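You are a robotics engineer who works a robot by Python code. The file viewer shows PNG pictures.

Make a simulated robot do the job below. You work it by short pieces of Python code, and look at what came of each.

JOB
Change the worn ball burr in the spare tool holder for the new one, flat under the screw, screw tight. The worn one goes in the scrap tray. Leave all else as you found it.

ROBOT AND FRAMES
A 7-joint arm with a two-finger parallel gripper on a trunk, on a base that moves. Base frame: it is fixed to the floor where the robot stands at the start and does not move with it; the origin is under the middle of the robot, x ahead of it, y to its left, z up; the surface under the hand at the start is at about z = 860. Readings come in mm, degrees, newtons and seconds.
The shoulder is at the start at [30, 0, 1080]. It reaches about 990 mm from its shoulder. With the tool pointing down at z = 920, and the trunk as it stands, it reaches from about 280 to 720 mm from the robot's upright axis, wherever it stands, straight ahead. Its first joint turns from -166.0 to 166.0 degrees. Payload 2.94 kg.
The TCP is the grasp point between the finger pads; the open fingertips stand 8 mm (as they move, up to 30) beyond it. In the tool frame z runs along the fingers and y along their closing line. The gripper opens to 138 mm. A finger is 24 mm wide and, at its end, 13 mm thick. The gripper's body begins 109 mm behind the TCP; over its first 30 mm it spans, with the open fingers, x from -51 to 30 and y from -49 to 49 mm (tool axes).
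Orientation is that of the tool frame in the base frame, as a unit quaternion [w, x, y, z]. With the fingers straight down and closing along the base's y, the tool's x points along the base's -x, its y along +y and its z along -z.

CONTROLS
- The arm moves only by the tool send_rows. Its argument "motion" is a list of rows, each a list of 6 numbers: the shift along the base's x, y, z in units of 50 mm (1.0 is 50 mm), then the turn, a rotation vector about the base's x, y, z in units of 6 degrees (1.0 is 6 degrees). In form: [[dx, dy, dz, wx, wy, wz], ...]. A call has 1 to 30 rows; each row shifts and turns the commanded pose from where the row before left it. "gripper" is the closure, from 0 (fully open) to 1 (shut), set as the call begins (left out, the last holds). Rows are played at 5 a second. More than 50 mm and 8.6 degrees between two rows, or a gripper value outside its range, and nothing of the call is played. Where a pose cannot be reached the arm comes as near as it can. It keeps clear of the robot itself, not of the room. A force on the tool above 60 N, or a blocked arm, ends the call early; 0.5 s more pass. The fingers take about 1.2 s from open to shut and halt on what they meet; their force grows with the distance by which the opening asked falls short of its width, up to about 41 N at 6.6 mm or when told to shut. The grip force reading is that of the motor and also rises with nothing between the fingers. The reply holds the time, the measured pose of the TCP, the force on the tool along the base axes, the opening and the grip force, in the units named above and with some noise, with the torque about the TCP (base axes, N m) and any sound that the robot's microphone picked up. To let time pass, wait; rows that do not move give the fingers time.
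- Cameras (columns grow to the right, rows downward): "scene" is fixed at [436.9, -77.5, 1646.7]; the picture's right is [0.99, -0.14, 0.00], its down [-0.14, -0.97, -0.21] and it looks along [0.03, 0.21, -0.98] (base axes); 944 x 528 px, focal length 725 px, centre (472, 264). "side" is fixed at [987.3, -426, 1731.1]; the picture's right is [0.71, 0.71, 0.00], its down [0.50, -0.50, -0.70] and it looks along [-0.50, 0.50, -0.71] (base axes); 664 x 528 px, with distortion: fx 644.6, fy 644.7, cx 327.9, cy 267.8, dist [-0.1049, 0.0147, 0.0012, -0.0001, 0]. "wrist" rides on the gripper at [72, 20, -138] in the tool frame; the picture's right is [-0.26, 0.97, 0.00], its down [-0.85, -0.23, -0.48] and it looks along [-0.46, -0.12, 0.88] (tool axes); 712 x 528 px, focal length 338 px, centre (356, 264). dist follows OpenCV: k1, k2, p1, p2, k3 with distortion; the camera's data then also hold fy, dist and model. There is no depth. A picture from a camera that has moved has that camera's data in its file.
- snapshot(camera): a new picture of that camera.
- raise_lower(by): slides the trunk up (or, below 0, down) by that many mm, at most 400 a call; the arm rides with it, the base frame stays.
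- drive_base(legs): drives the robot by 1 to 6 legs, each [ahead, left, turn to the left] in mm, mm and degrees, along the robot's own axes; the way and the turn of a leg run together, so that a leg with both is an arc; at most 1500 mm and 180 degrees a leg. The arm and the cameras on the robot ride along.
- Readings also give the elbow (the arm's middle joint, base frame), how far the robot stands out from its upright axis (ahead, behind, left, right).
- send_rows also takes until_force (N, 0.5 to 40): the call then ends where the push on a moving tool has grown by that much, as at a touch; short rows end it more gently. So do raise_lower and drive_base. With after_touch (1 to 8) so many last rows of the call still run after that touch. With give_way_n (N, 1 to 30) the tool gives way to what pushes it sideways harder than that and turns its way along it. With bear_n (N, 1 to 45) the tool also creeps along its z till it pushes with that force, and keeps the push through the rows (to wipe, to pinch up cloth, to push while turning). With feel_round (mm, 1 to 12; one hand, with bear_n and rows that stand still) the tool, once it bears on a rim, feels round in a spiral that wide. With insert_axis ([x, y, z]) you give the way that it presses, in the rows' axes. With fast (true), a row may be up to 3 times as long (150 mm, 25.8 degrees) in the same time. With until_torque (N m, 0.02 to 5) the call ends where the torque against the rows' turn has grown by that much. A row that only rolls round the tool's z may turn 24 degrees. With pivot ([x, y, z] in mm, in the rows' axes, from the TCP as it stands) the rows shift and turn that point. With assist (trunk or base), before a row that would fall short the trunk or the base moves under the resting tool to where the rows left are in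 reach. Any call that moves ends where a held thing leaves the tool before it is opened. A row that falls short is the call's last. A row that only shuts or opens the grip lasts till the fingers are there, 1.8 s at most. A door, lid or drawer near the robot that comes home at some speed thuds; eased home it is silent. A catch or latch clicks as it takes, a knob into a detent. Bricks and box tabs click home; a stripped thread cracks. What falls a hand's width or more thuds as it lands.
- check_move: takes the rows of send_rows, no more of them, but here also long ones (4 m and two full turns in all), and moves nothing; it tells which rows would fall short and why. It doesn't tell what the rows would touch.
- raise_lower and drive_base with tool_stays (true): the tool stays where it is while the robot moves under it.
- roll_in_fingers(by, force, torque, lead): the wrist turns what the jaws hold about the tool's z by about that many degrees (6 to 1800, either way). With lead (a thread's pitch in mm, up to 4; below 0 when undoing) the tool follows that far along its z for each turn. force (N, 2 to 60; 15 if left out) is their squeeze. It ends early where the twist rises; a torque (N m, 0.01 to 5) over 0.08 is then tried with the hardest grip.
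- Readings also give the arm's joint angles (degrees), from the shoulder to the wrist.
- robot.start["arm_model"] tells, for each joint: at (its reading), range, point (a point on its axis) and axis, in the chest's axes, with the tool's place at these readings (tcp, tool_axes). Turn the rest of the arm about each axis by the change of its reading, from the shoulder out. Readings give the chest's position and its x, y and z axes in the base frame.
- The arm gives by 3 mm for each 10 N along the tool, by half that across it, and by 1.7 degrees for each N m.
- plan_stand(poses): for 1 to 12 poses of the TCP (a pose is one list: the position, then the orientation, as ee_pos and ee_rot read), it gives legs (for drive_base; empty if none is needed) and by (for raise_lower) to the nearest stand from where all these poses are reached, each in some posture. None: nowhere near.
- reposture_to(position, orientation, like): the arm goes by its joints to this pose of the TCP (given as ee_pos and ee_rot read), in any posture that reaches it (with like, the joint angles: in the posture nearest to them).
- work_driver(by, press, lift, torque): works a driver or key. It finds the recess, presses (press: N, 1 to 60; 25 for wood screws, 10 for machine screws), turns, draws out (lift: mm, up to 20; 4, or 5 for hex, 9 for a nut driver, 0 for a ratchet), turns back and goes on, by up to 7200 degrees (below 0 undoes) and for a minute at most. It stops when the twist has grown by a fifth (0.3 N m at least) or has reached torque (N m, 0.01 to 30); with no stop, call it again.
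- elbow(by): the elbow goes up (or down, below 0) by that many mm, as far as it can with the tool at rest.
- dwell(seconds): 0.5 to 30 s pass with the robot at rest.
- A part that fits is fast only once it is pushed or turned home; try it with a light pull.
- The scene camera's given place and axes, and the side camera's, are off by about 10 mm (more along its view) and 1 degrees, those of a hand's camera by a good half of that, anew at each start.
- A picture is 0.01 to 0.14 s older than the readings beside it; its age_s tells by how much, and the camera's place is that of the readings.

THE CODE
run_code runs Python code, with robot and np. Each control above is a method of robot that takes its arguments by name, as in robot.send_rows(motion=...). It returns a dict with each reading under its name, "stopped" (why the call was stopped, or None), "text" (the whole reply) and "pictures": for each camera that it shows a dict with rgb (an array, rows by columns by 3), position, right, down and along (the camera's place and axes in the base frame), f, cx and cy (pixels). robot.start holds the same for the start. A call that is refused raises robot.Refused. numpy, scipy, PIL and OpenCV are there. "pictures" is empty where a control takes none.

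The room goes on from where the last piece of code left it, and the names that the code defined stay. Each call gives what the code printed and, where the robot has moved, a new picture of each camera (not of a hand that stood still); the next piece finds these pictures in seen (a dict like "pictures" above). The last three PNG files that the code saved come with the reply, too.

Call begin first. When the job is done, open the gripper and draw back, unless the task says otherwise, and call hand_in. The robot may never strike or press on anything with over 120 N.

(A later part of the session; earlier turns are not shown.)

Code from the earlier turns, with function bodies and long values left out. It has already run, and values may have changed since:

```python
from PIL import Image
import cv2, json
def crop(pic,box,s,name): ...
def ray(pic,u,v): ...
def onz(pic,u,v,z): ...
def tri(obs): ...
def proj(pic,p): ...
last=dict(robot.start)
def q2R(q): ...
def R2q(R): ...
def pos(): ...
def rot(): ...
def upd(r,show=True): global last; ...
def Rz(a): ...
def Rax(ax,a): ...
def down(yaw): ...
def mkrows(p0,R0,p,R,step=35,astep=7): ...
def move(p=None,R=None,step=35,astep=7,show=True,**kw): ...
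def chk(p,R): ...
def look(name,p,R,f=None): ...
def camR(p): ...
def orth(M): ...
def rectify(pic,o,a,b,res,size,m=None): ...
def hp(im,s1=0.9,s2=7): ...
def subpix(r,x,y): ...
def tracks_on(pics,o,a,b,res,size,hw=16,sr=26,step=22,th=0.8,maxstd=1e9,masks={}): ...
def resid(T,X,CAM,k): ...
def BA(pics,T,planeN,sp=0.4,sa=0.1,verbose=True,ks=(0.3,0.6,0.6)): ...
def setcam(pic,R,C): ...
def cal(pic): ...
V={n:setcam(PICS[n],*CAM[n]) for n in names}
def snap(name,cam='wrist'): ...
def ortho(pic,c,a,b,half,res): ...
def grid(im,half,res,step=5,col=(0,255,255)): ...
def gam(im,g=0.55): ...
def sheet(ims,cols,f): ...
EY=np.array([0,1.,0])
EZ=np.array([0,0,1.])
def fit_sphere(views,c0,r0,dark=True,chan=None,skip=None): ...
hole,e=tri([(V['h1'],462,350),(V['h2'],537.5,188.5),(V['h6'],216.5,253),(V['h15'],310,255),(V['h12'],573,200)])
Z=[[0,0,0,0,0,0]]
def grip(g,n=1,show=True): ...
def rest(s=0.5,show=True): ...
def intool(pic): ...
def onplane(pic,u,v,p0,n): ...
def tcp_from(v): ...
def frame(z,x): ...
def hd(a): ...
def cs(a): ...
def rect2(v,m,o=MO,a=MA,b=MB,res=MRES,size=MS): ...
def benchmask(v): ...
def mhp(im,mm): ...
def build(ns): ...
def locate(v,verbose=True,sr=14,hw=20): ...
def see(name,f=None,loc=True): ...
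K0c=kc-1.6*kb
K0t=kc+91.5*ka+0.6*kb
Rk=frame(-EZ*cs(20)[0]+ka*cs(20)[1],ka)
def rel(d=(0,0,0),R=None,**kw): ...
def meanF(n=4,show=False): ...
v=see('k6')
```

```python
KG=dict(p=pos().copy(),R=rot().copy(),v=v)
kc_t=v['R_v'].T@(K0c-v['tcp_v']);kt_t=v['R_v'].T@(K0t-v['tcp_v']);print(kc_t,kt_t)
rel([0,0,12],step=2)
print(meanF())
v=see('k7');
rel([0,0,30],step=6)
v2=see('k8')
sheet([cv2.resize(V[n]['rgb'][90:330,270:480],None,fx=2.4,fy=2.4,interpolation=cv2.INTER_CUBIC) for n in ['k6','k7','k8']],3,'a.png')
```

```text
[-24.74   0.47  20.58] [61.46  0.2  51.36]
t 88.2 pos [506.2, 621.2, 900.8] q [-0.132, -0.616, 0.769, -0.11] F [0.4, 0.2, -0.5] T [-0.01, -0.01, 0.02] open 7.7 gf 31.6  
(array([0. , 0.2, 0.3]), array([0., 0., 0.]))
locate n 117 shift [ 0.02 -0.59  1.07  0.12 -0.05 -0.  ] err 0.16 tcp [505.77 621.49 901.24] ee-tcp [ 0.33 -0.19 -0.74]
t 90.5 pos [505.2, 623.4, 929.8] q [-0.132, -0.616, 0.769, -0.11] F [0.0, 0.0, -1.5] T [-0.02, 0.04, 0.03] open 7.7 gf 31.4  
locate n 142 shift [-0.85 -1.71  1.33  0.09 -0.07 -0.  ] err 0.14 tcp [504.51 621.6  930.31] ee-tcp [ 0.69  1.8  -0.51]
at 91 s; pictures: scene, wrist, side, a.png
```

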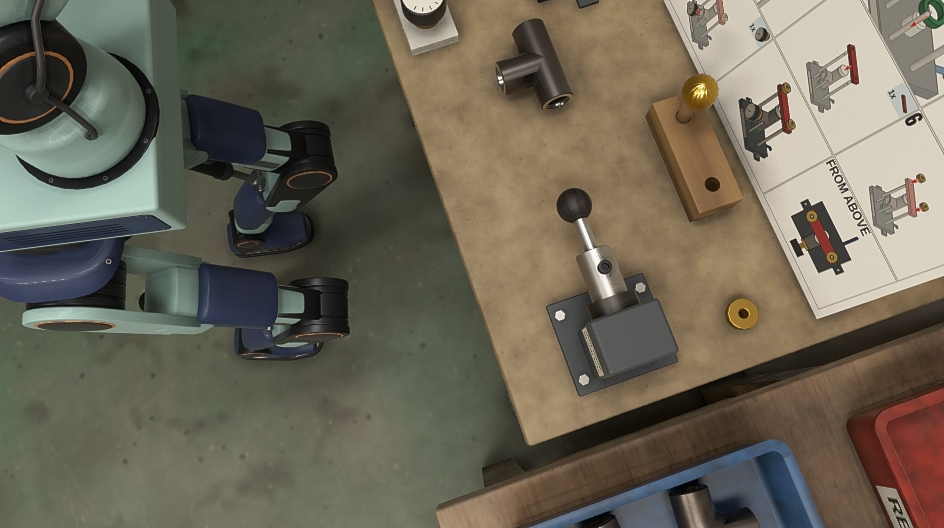

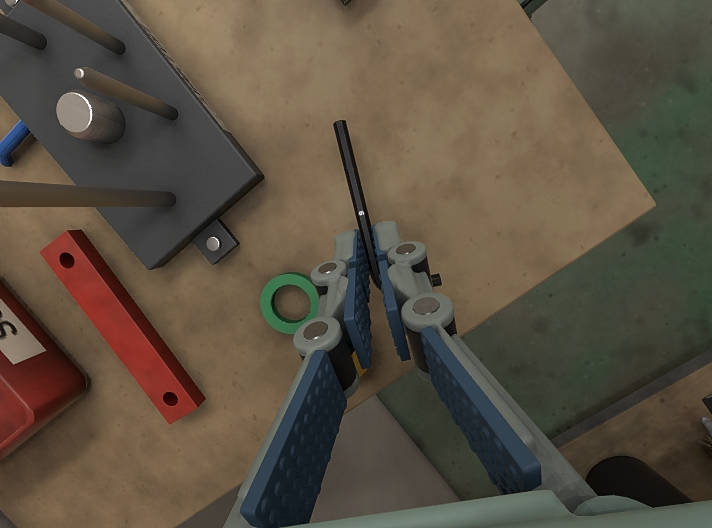

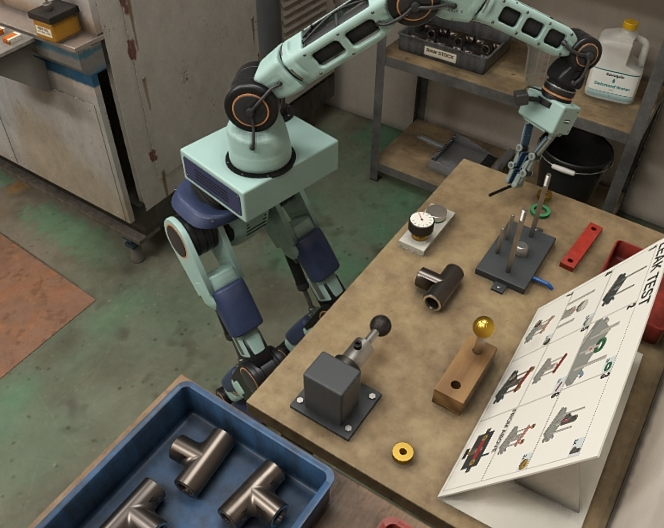

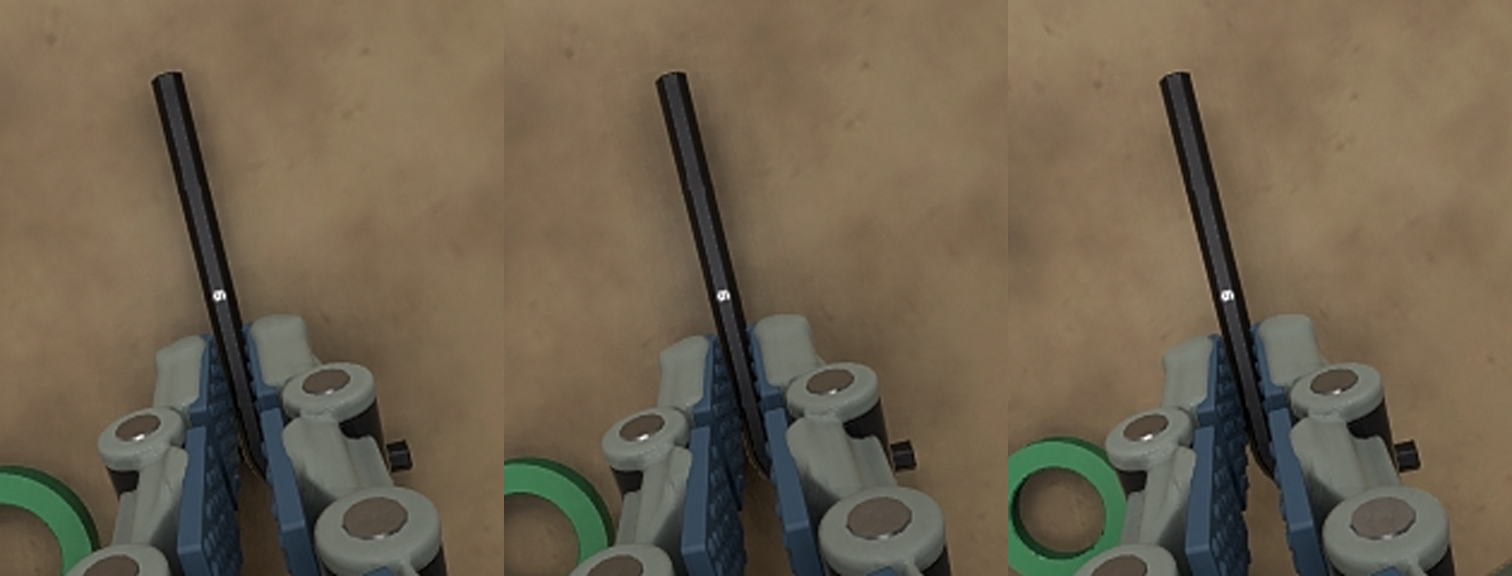

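```python
ka_t=(kt_t-kc_t)/np.linalg.norm(kt_t-kc_t)
def keyR(adir,bdir,a_t,b_t):
    # tool orientation which maps key axes (tool frame) to world directions
    return frame(adir,bdir)@frame(a_t,b_t).T
Rh=keyR(-EZ,hd(80),ka_t,EY);print(Rh)
def tcp_for(pw,pt,R): return np.array(pw,float)-R@pt
ph=tcp_for(hole+[0,0,15],kt_t,Rh);print(ph)
move([490,605,1080],rot(),step=20)
move([470,380,1090],down(30),step=25,astep=5)
move([540,170,1090],down(-10),step=25,astep=5)
print(last['joint angles'])
chk(ph+[-15,0,60],Rh)
```

```text
[[-0.33  0.17  0.93]
 [ 0.06  0.98 -0.16]
 [-0.94  0.   -0.34]]
[693.81 130.19 985.61]
t 92.6 pos [489.6, 603.2, 1080.7] q [-0.132, -0.616, 0.769, -0.11] F [-0.3, -0.6, -0.3] T [-0.04, 0.01, -0.01] open 7.7 gf 32.3  
t 95.3 pos [471.1, 380.5, 1089.1] q [0.001, -0.257, 0.966, 0.003] F [0.4, -0.4, -1.0] T [0.01, 0.02, 0.02] open 7.7 gf 31.5  
t 97.6 pos [541.7, 171.5, 1090.4] q [-0.002, 0.087, 0.996, -0.001] F [0.2, -0.2, -0.1] T [0.02, 0.0, -0.02] open 7.7 gf 31.9  
[0.5, 13.6, -14.0, 92.1, 3.3, 74.9, -5.7]
every row is in reach
at 98 s; pictures: scene, wrist, side
```

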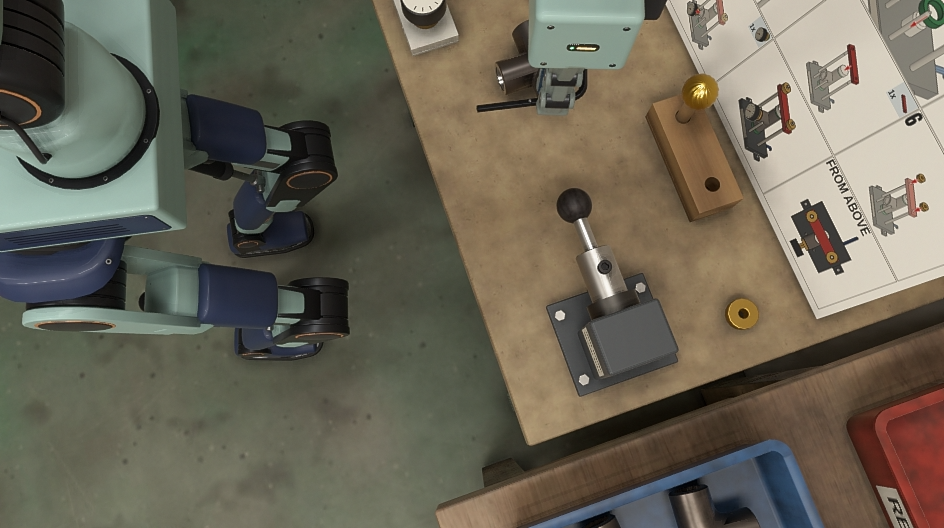

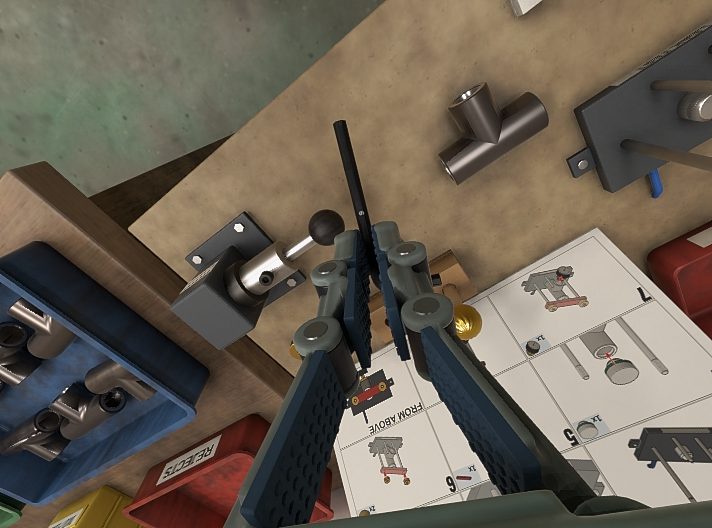

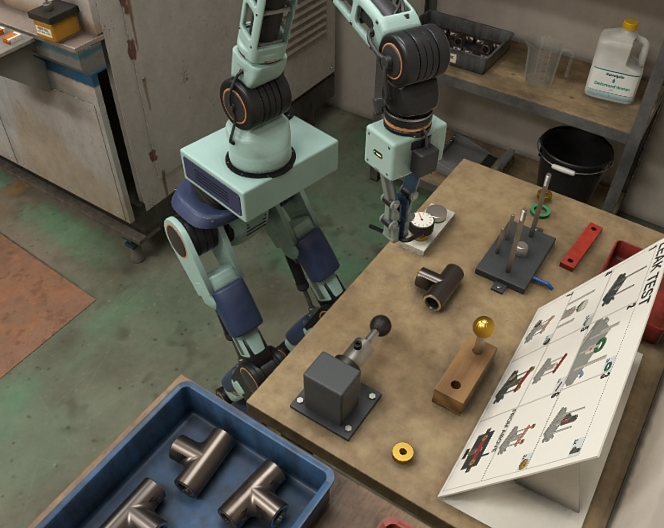

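```python
move(ph+[-15,0,60],Rh,step=15,astep=4);rest()
print(last['joint angles'],last['elbow'])
v=see('k9')
im=Image.fromarray(v['rgb']).rotate(180); im.resize((1424,1056),Image.BICUBIC).save('a.png')
```

```text
t 102.6 pos [677.5, 126.5, 1046.8] q [0.574, 0.072, 0.814, -0.051] F [0.9, -0.6, 0.6] T [0.01, 0.01, 0.01] open 7.7 gf 32.0  
t 103.2 pos [677.5, 126.8, 1046.3] q [0.573, 0.07, 0.815, -0.049] F [0.0, 0.8, -0.9] T [0.0, 0.04, 0.0] open 7.7 gf 32.3  
[67.5, 27.4, 58.3, 131.7, 8.2, -38.0, -29.2] [187.2, 115.9, 1392.0]
locate: few 8
at 103 s; pictures: scene, wrist, side, a.png
```

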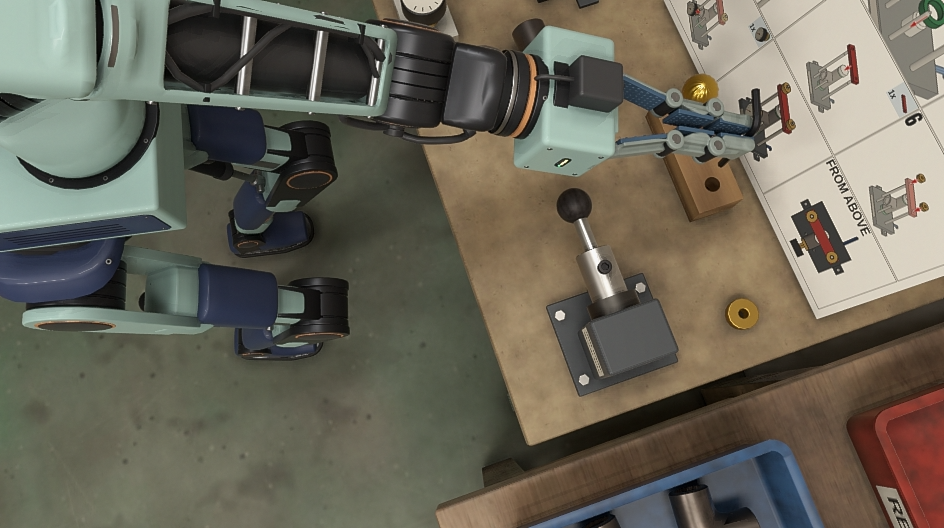

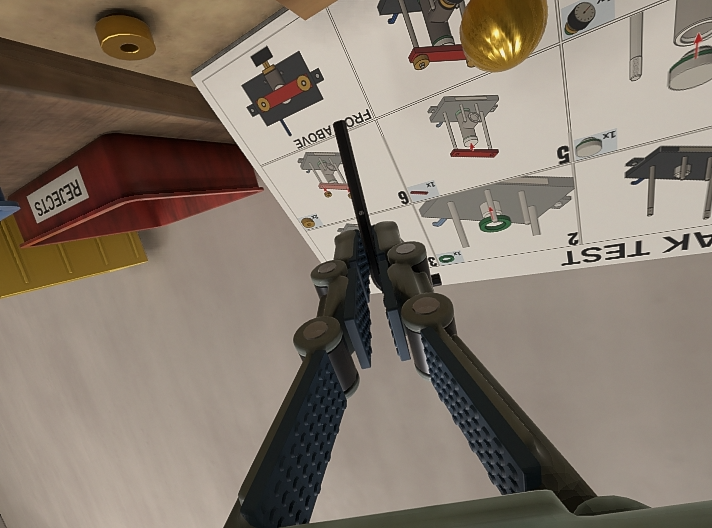

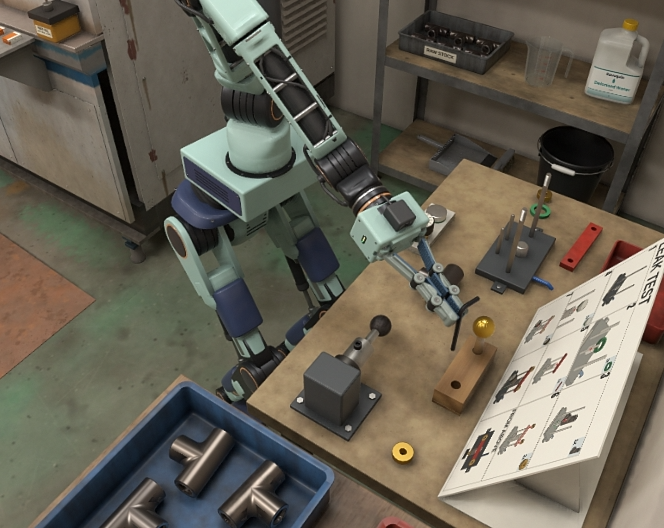

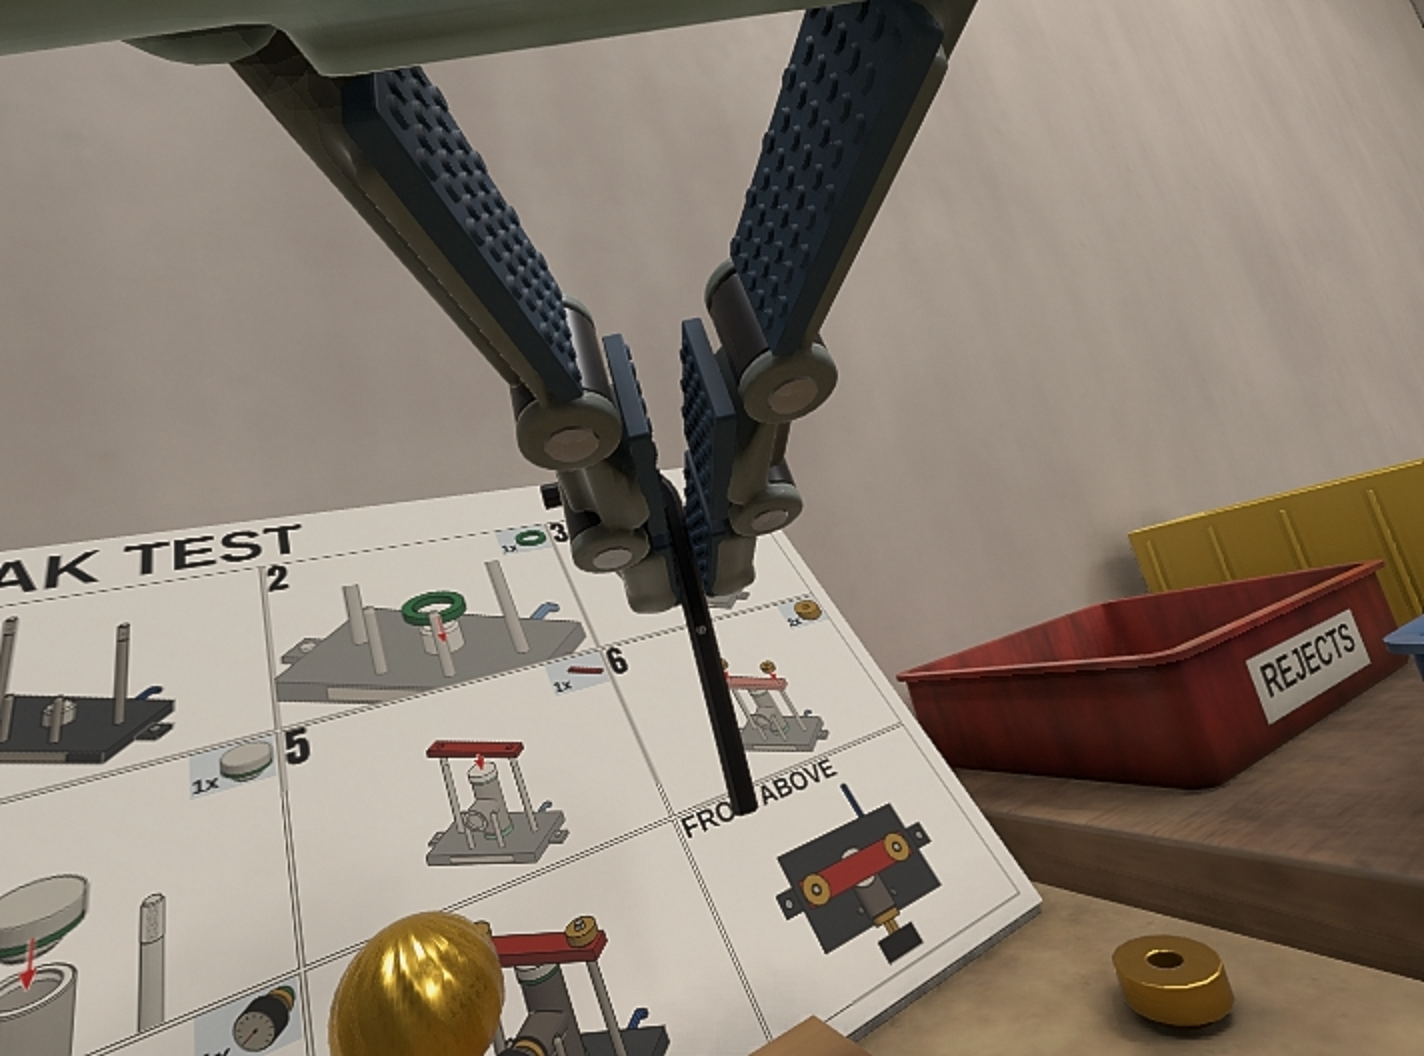

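```python
move(ph,Rh,step=10);rest()
move(ph-[0,0,6],Rh,step=5);rest()
v=see('k10')
print('tip',pos()+rot()@kt_t,'hole',hole)
im=v['rgb'].copy()
for a in range(0,360,20):
    u=proj(v,hole+8*hd(a));cv2.circle(im,tuple(np.round(u).astype(int).tolist()),0,(0,255,0))
Image.fromarray(im[0:260,200:520]).rotate(180).resize((1280,1040),Image.BICUBIC).save('a.png')
print(last['joint angles'])
```

```text
t 104.9 pos [693.1, 133.5, 983.9] q [0.573, 0.07, 0.815, -0.049] F [0.0, 0.6, -0.8] T [0.0, 0.01, -0.01] open 7.7 gf 31.6  
t 105.4 pos [692.8, 133.6, 984.3] q [0.573, 0.07, 0.815, -0.049] F [0.7, 0.6, -0.1] T [0.02, 0.0, -0.02] open 7.7 gf 31.4  
t 106.2 pos [694.6, 130.6, 979.2] q [0.574, 0.074, 0.814, -0.053] F [-0.1, -0.3, -0.7] T [0.01, 0.02, -0.03] open 7.7 gf 31.7  
t 106.7 pos [694.5, 130.3, 979.1] q [0.574, 0.074, 0.814, -0.053] F [-0.1, -0.4, 0.5] T [0.0, 0.03, 0.01] open 7.7 gf 31.8  
locate n 27 shift [-0.95  0.11 -0.14  0.07 -0.03  0.06] err 0.05 tcp [693.63 130.14 979.84] ee-tcp [ 0.87  0.16 -0.74]
tip [721.81 125.37 903.97] hole [721.17 125.79 895.46]
[58.7, 40.2, 50.7, 129.6, 6.5, -48.0, -34.6]
at 107 s; pictures: scene, wrist, side, a.png
```

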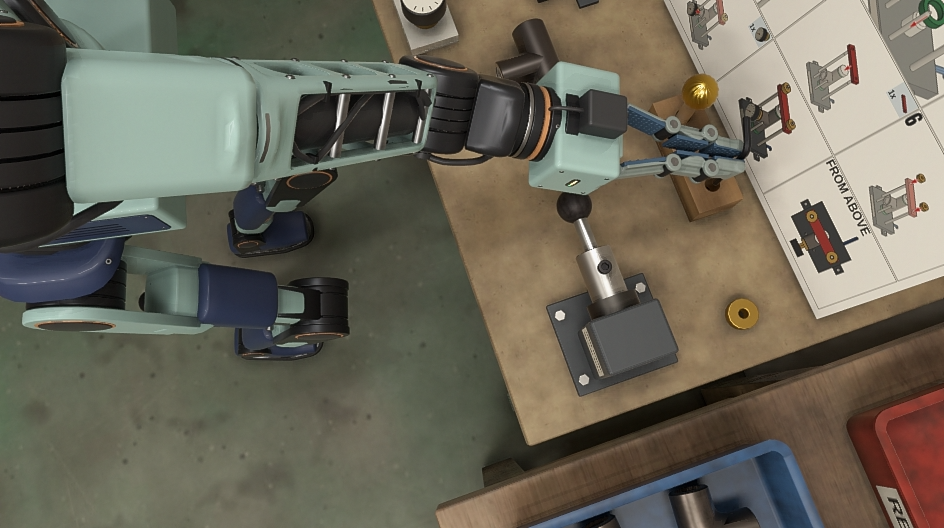

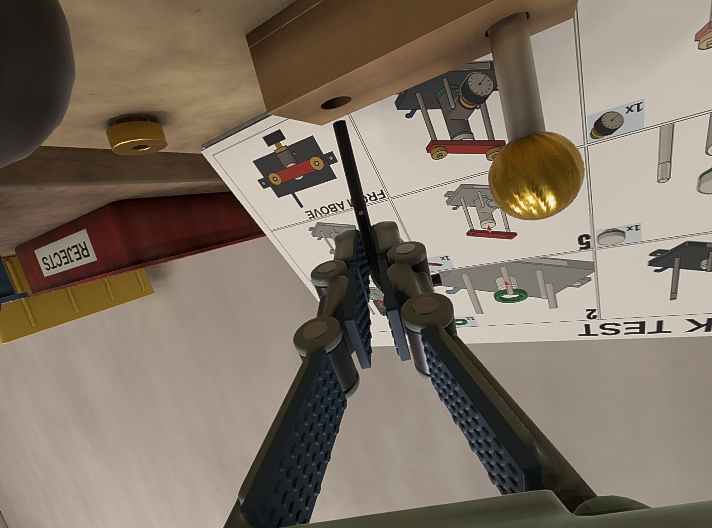

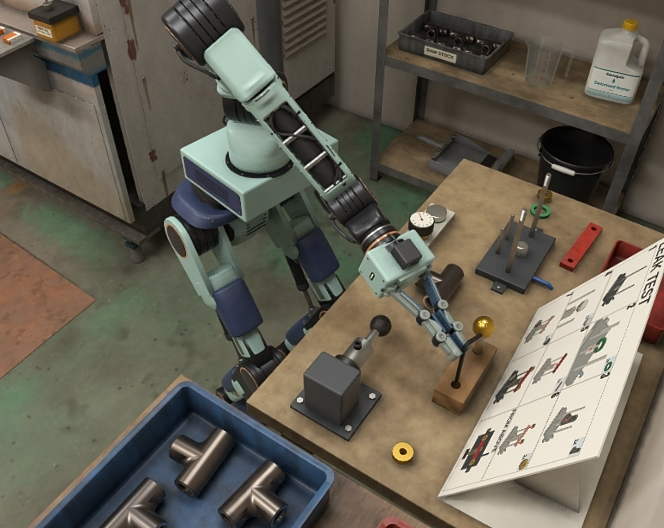

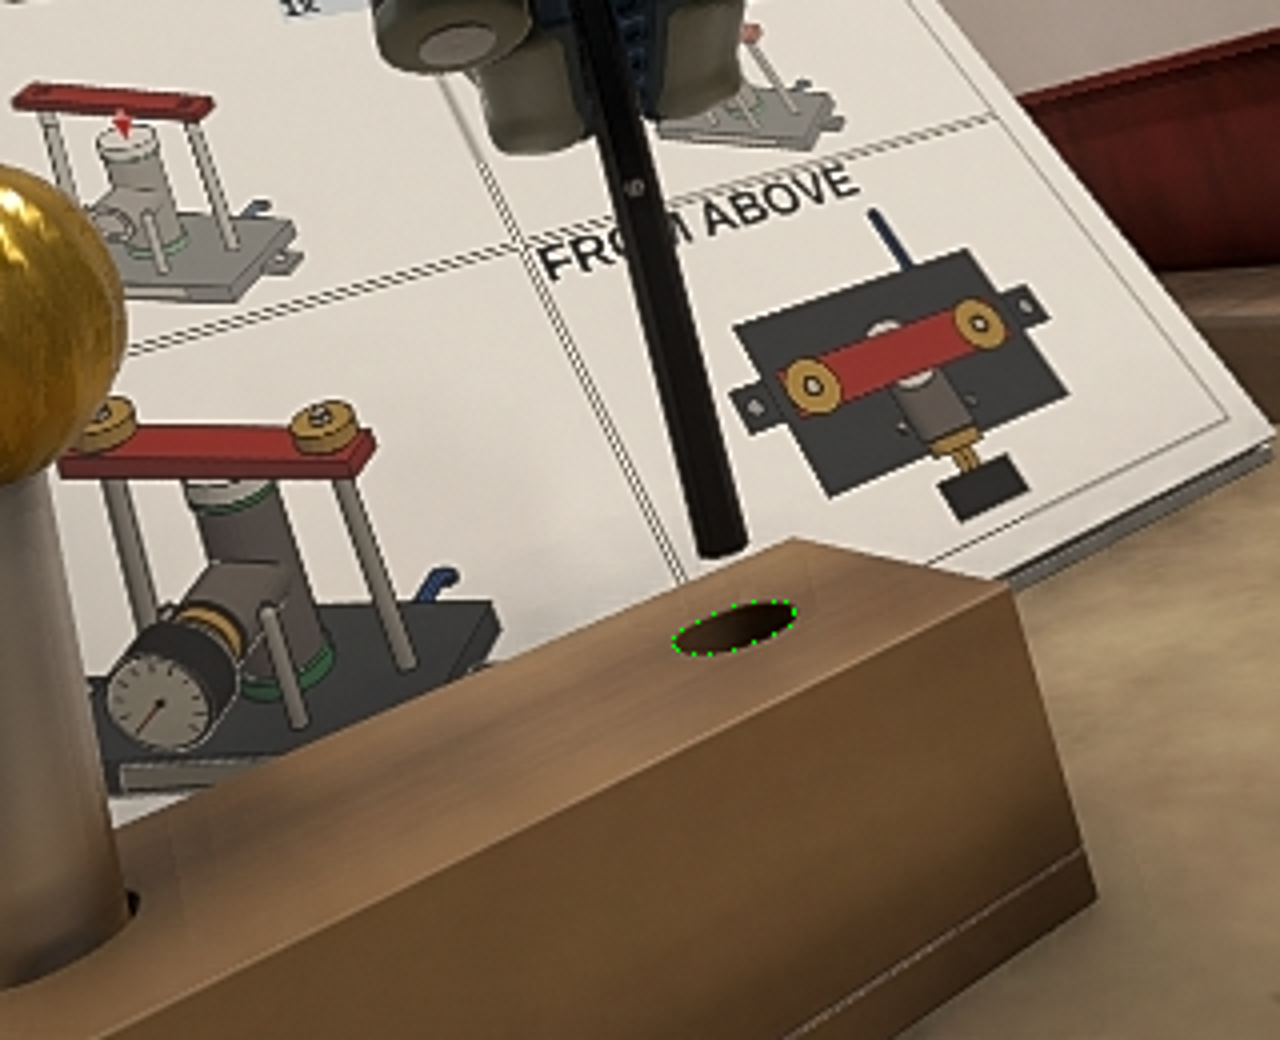

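```python
Rh=keyR(-EZ,hd(77),ka_t,EY)
move(tcp_for(hole+[0,0,8],kt_t,Rh),Rh,step=5,astep=2)
move(tcp_for(hole+[0,0,-10],kt_t,Rh),Rh,step=3,until_force=4)
print('tip',pos()+rot()@kt_t)
move(tcp_for(hole+[0,0,-26],kt_t,Rh),Rh,step=2,until_force=3)
print('tip',pos()+rot()@kt_t, meanF())
v=see('k11');print('tip vis',v.get('tcp_v',pos())+v.get('R_v',rot())@kt_t)
```

```text
t 107.3 pos [694.5, 131.5, 979.3] q [0.572, 0.093, 0.812, -0.061] F [0.3, -0.2, 0.4] T [0.01, 0.03, -0.03] open 7.7 gf 32.2  
t 109.2 pos [692.5, 130.5, 960.3] q [0.572, 0.094, 0.812, -0.067] F [0.1, 0.9, 0.0] T [-0.01, 0.05, 0.02] open 7.7 gf 31.5  
tip [719.47 124.25 885.14]
t 111.2 pos [694.6, 132.2, 944.2] q [0.573, 0.093, 0.812, -0.06] F [0.1, -0.2, 0.1] T [-0.02, 0.0, 0.01] open 7.7 gf 31.6  
tip [721.84 126.97 869.06] (array([ 0.2,  0.2, -0.6]), array([ 0.  ,  0.04, -0.04]))
locate n 53 shift [ 0.01  1.18  0.42  0.1  -0.01  0.01] err 0.08 tcp [693.29 132.13 944.26] ee-tcp [1.31 0.17 0.24]
tip vis [720.46 126.98 869.09]
at 112 s; pictures: scene, wrist, side
```

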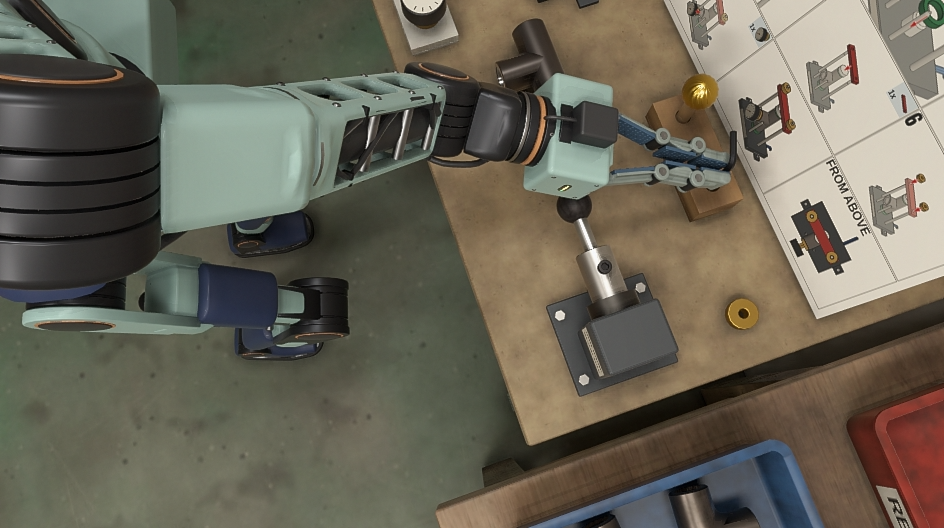

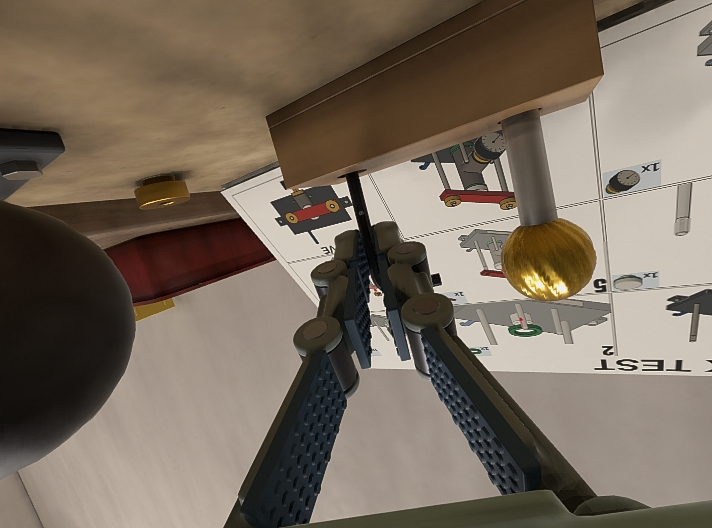

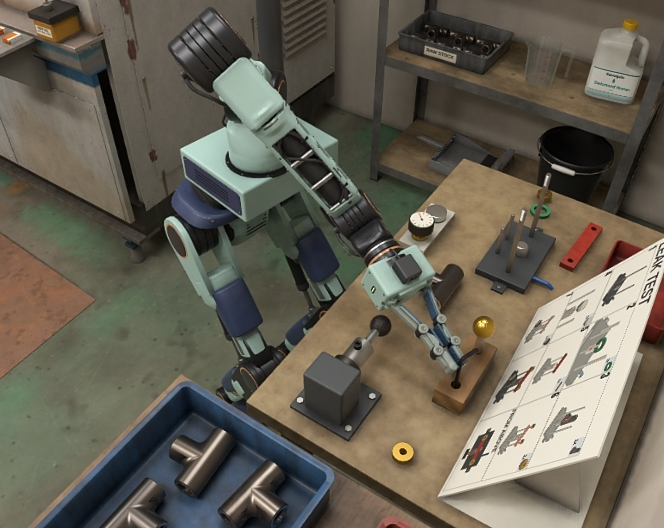

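```python
piv_t=kt_t-12*ka_t
Rl=keyR(-EZ*cs(12)[0]-hd(77)*cs(12)[1],hd(77),ka_t,EY)
move(tcp_for(hole+[0,0,-16],piv_t,Rl),Rl,step=3,astep=2,until_force=4)
print('tip',pos()+rot()@kt_t, meanF())
KH=dict(p=pos().copy(),R=rot().copy())
grip(0.91,2)
grip(0.8,2)
v=see('k12')
rel(-30*rot()[:,2]+[0,0,5],step=6)
v=see('k13')
im=Image.fromarray(v['rgb']).rotate(180); im.resize((1424,1056),Image.BICUBIC).save('a.png')
```

```text
t 114.0 pos [696.8, 143.5, 941.7] q [0.562, 0.032, 0.813, -0.149] F [-0.3, 0.1, 0.9] T [0.01, -0.01, -0.01] open 7.7 gf 31.3  
tip [720.78 122.3  868.28] (array([-0.6,  0.3,  0.2]), array([0.03, 0.  , 0.  ]))
t 115.7 pos [696.8, 143.6, 941.6] q [0.563, 0.032, 0.812, -0.149] F [-1.4, 0.0, -0.2] T [0.01, 0.02, -0.01] open 11.8 gf 0.1  
t 116.5 pos [696.8, 143.6, 941.6] q [0.563, 0.032, 0.812, -0.149] F [0.7, 0.1, 0.1] T [-0.01, 0.02, 0.02] open 27.3 gf 0.1  
locate n 52 shift [-0.95  0.03  0.36  0.04  0.04 -0.01] err 0.06 tcp [696.37 143.35 941.36] ee-tcp [0.43 0.25 0.24]
t 118.0 pos [669.1, 151.6, 955.9] q [0.563, 0.033, 0.812, -0.149] F [-0.3, -0.9, -0.6] T [0.04, 0.01, 0.03] open 27.3 gf 0.0  
locate n 56 shift [ 0.31 -0.63 -0.84  0.07 -0.04  0.04] err 0.06 tcp [669.25 151.61 954.91] ee-tcp [-0.15 -0.01  0.99]
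at 118 s; pictures: scene, wrist, side, a.png
```

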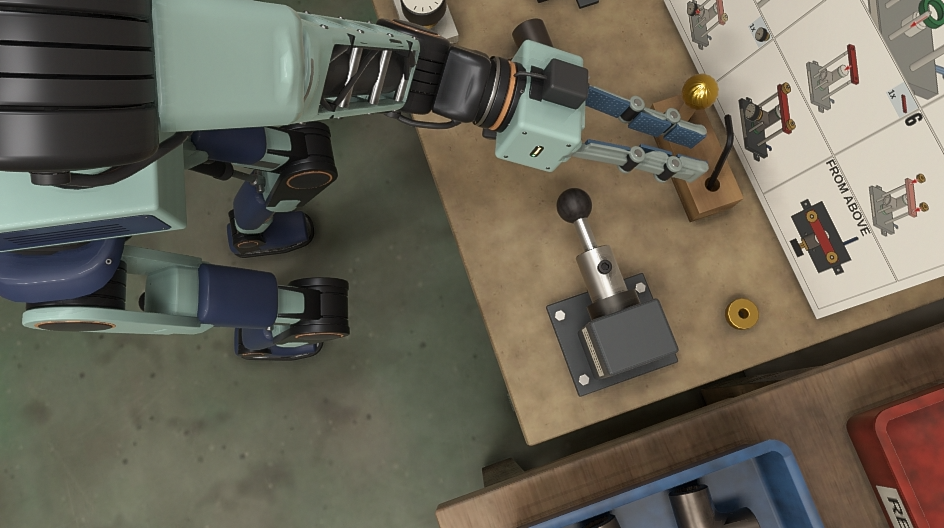

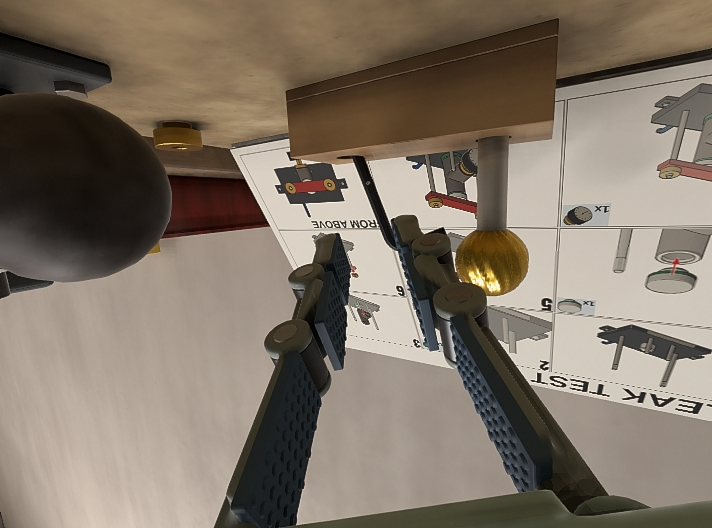

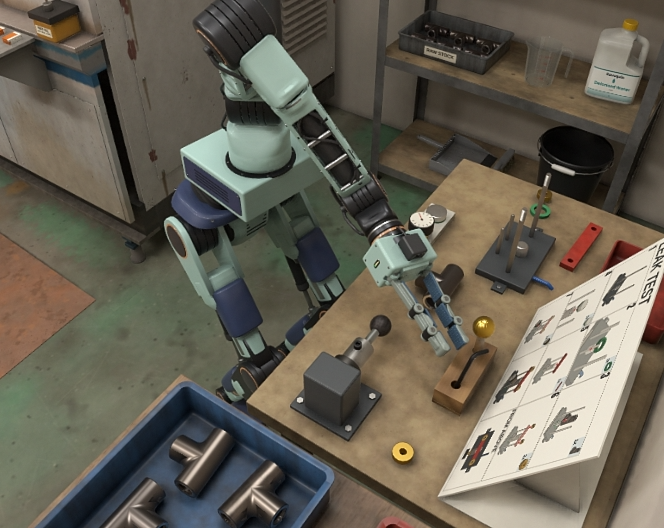

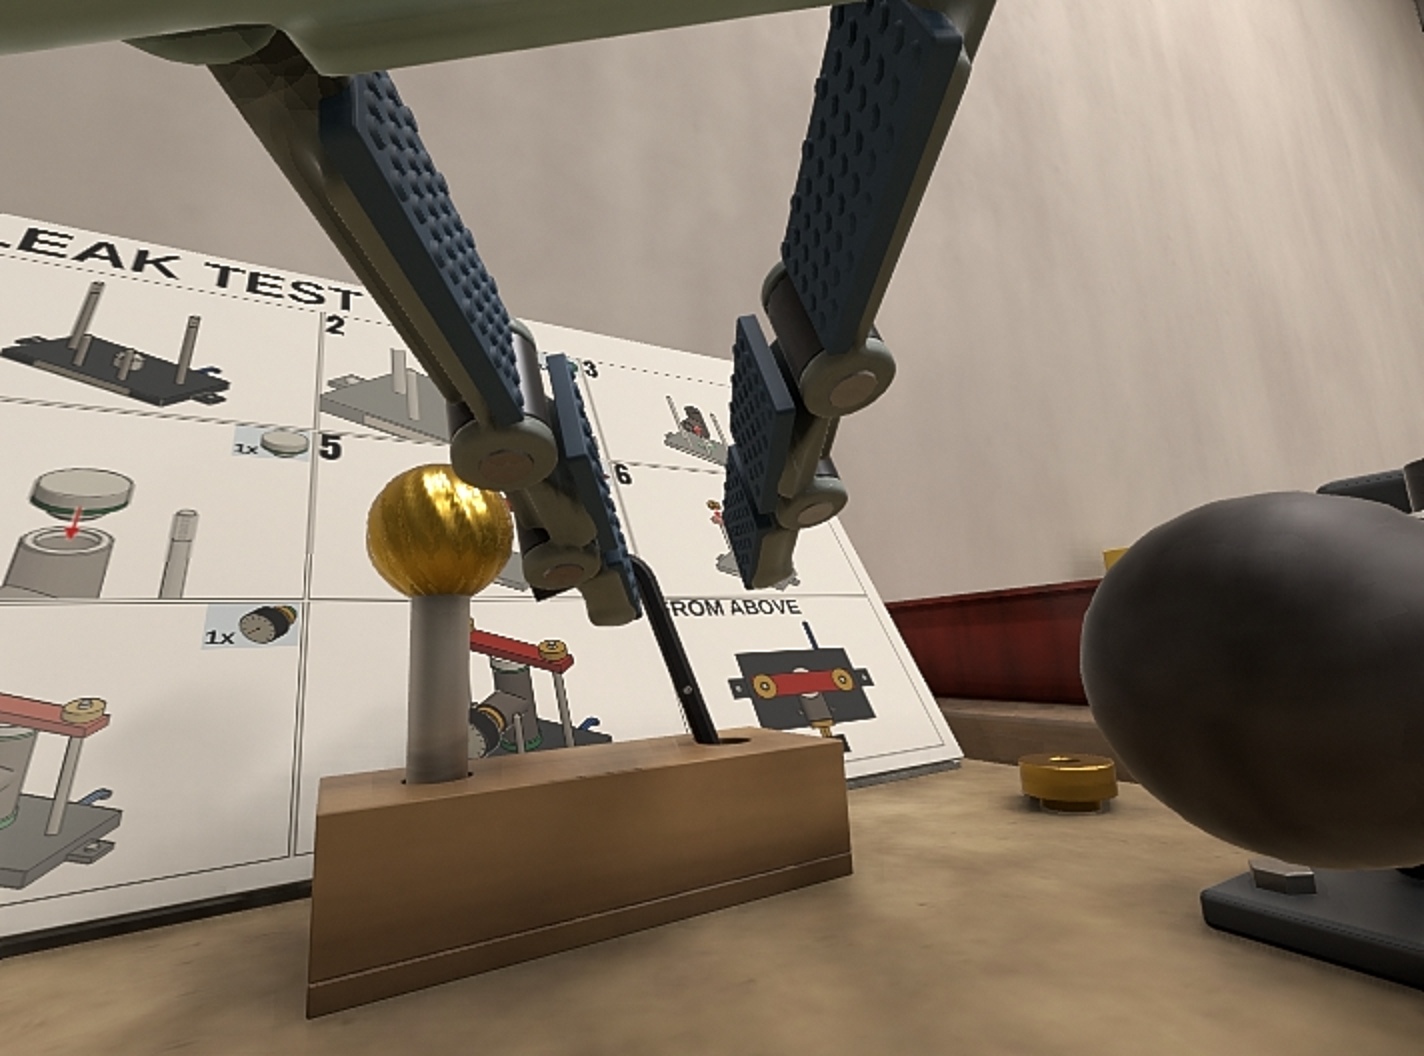

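```python
rel([-10,0,70],step=20)
grip(0.0,2)
move([680,150,1030],Rax(hd(80),-35)@down(-10),step=15,astep=5);rest();see('k14')
move([690,150,1030],down(-10),step=15,astep=5);rest();see('k15')
move([700,130,1040],down(60));rest();see('k16')
move([700,160,1040],down(-70));rest();see('k17')
ims=[]
for n in ['k14','k15','k16','k17']:
    u=proj(V[n],hole+[0,15,35]).astype(int);x0=int(np.clip(u[0]-90,0,532));y0=int(np.clip(u[1]-80,0,368));print(n,x0,y0)
    ims.append(cv2.resize(V[n]['rgb'][y0:y0+160,x0:x0+180],None,fx=4,fy=4,interpolation=cv2.INTER_CUBIC))
sheet(ims,2,'a.png')
```

```text
t 119.3 pos [658.2, 152.1, 1024.3] q [0.562, 0.032, 0.813, -0.148] F [0.2, -0.2, 0.4] T [0.01, 0.01, 0.03] open 27.3 gf 0.1  
t 120.6 pos [658.2, 152.2, 1024.5] q [0.562, 0.032, 0.813, -0.148] F [0.7, 0.8, 0.3] T [0.01, 0.03, -0.02] open 138.1 gf 0.1  
t 122.9 pos [682.5, 149.6, 1031.0] q [0.298, 0.083, 0.95, -0.029] F [0.5, -0.3, 0.5] T [-0.01, 0.02, 0.0] open 138.1 gf 0.1  
t 123.4 pos [682.1, 150.3, 1030.1] q [0.301, 0.083, 0.95, -0.029] F [-0.5, -0.4, -0.5] T [-0.02, 0.04, 0.0] open 138.1 gf 0.0  
locate n 65 shift [-0.54  0.96 -0.82  0.14 -0.06 -0.02] err 0.05 tcp [ 682.06  149.58 1031.14] ee-tcp [ 0.04  0.72 -1.04]
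t 125.5 pos [690.4, 149.2, 1031.2] q [-0.003, 0.085, 0.996, 0.002] F [-0.3, 0.7, -0.5] T [0.01, -0.02, 0.0] open 138.1 gf 0.1  
t 126.0 pos [690.7, 149.3, 1031.0] q [-0.002, 0.085, 0.996, 0.001] F [1.8, 0.5, 0.8] T [0.02, 0.01, -0.01] open 138.1 gf 0.1  
locate n 182 shift [1.16 0.12 0.09 0.08 0.03 0.03] err 0.05 tcp [ 690.73  149.01 1030.59] ee-tcp [-0.03  0.29  0.41]
t 127.3 pos [692.7, 143.0, 1034.5] q [0.0, -0.101, 0.995, 0.0] F [0.5, 0.7, -0.7] T [0.0, -0.05, 0.03] open 138.1 gf 0.0  
t 127.8 pos [692.1, 144.7, 1034.7] q [-0.003, -0.102, 0.995, -0.001] F [0.2, -0.4, -0.4] T [-0.01, 0.02, 0.03] open 138.1 gf 0.2  
locate n 192 shift [ 0.31 -0.31  0.99  0.05 -0.11 -0.  ] err 0.05 tcp [ 692.34  143.95 1033.89] ee-tcp [-0.24  0.75  0.81]
t 130.6 pos [700.4, 160.8, 1036.8] q [0.003, 0.574, 0.819, -0.004] F [0.4, -0.2, -0.9] T [-0.03, -0.02, 0.0] open 138.1 gf 0.0  
t 131.1 pos [700.4, 160.8, 1036.9] q [0.003, 0.574, 0.819, -0.002] F [0.0, 0.2, -0.1] T [-0.03, 0.0, 0.03] open 138.1 gf 0.1  
locate n 237 shift [-0.17  0.81 -0.12  0.15  0.04 -0.05] err 0.03 tcp [ 701.23  159.56 1037.66] ee-tcp [-0.83  1.24 -0.76]
k14 265 87
k15 283 162
k16 274 158
k17 299 144
at 131 s; pictures: scene, wrist, side, a.png
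```

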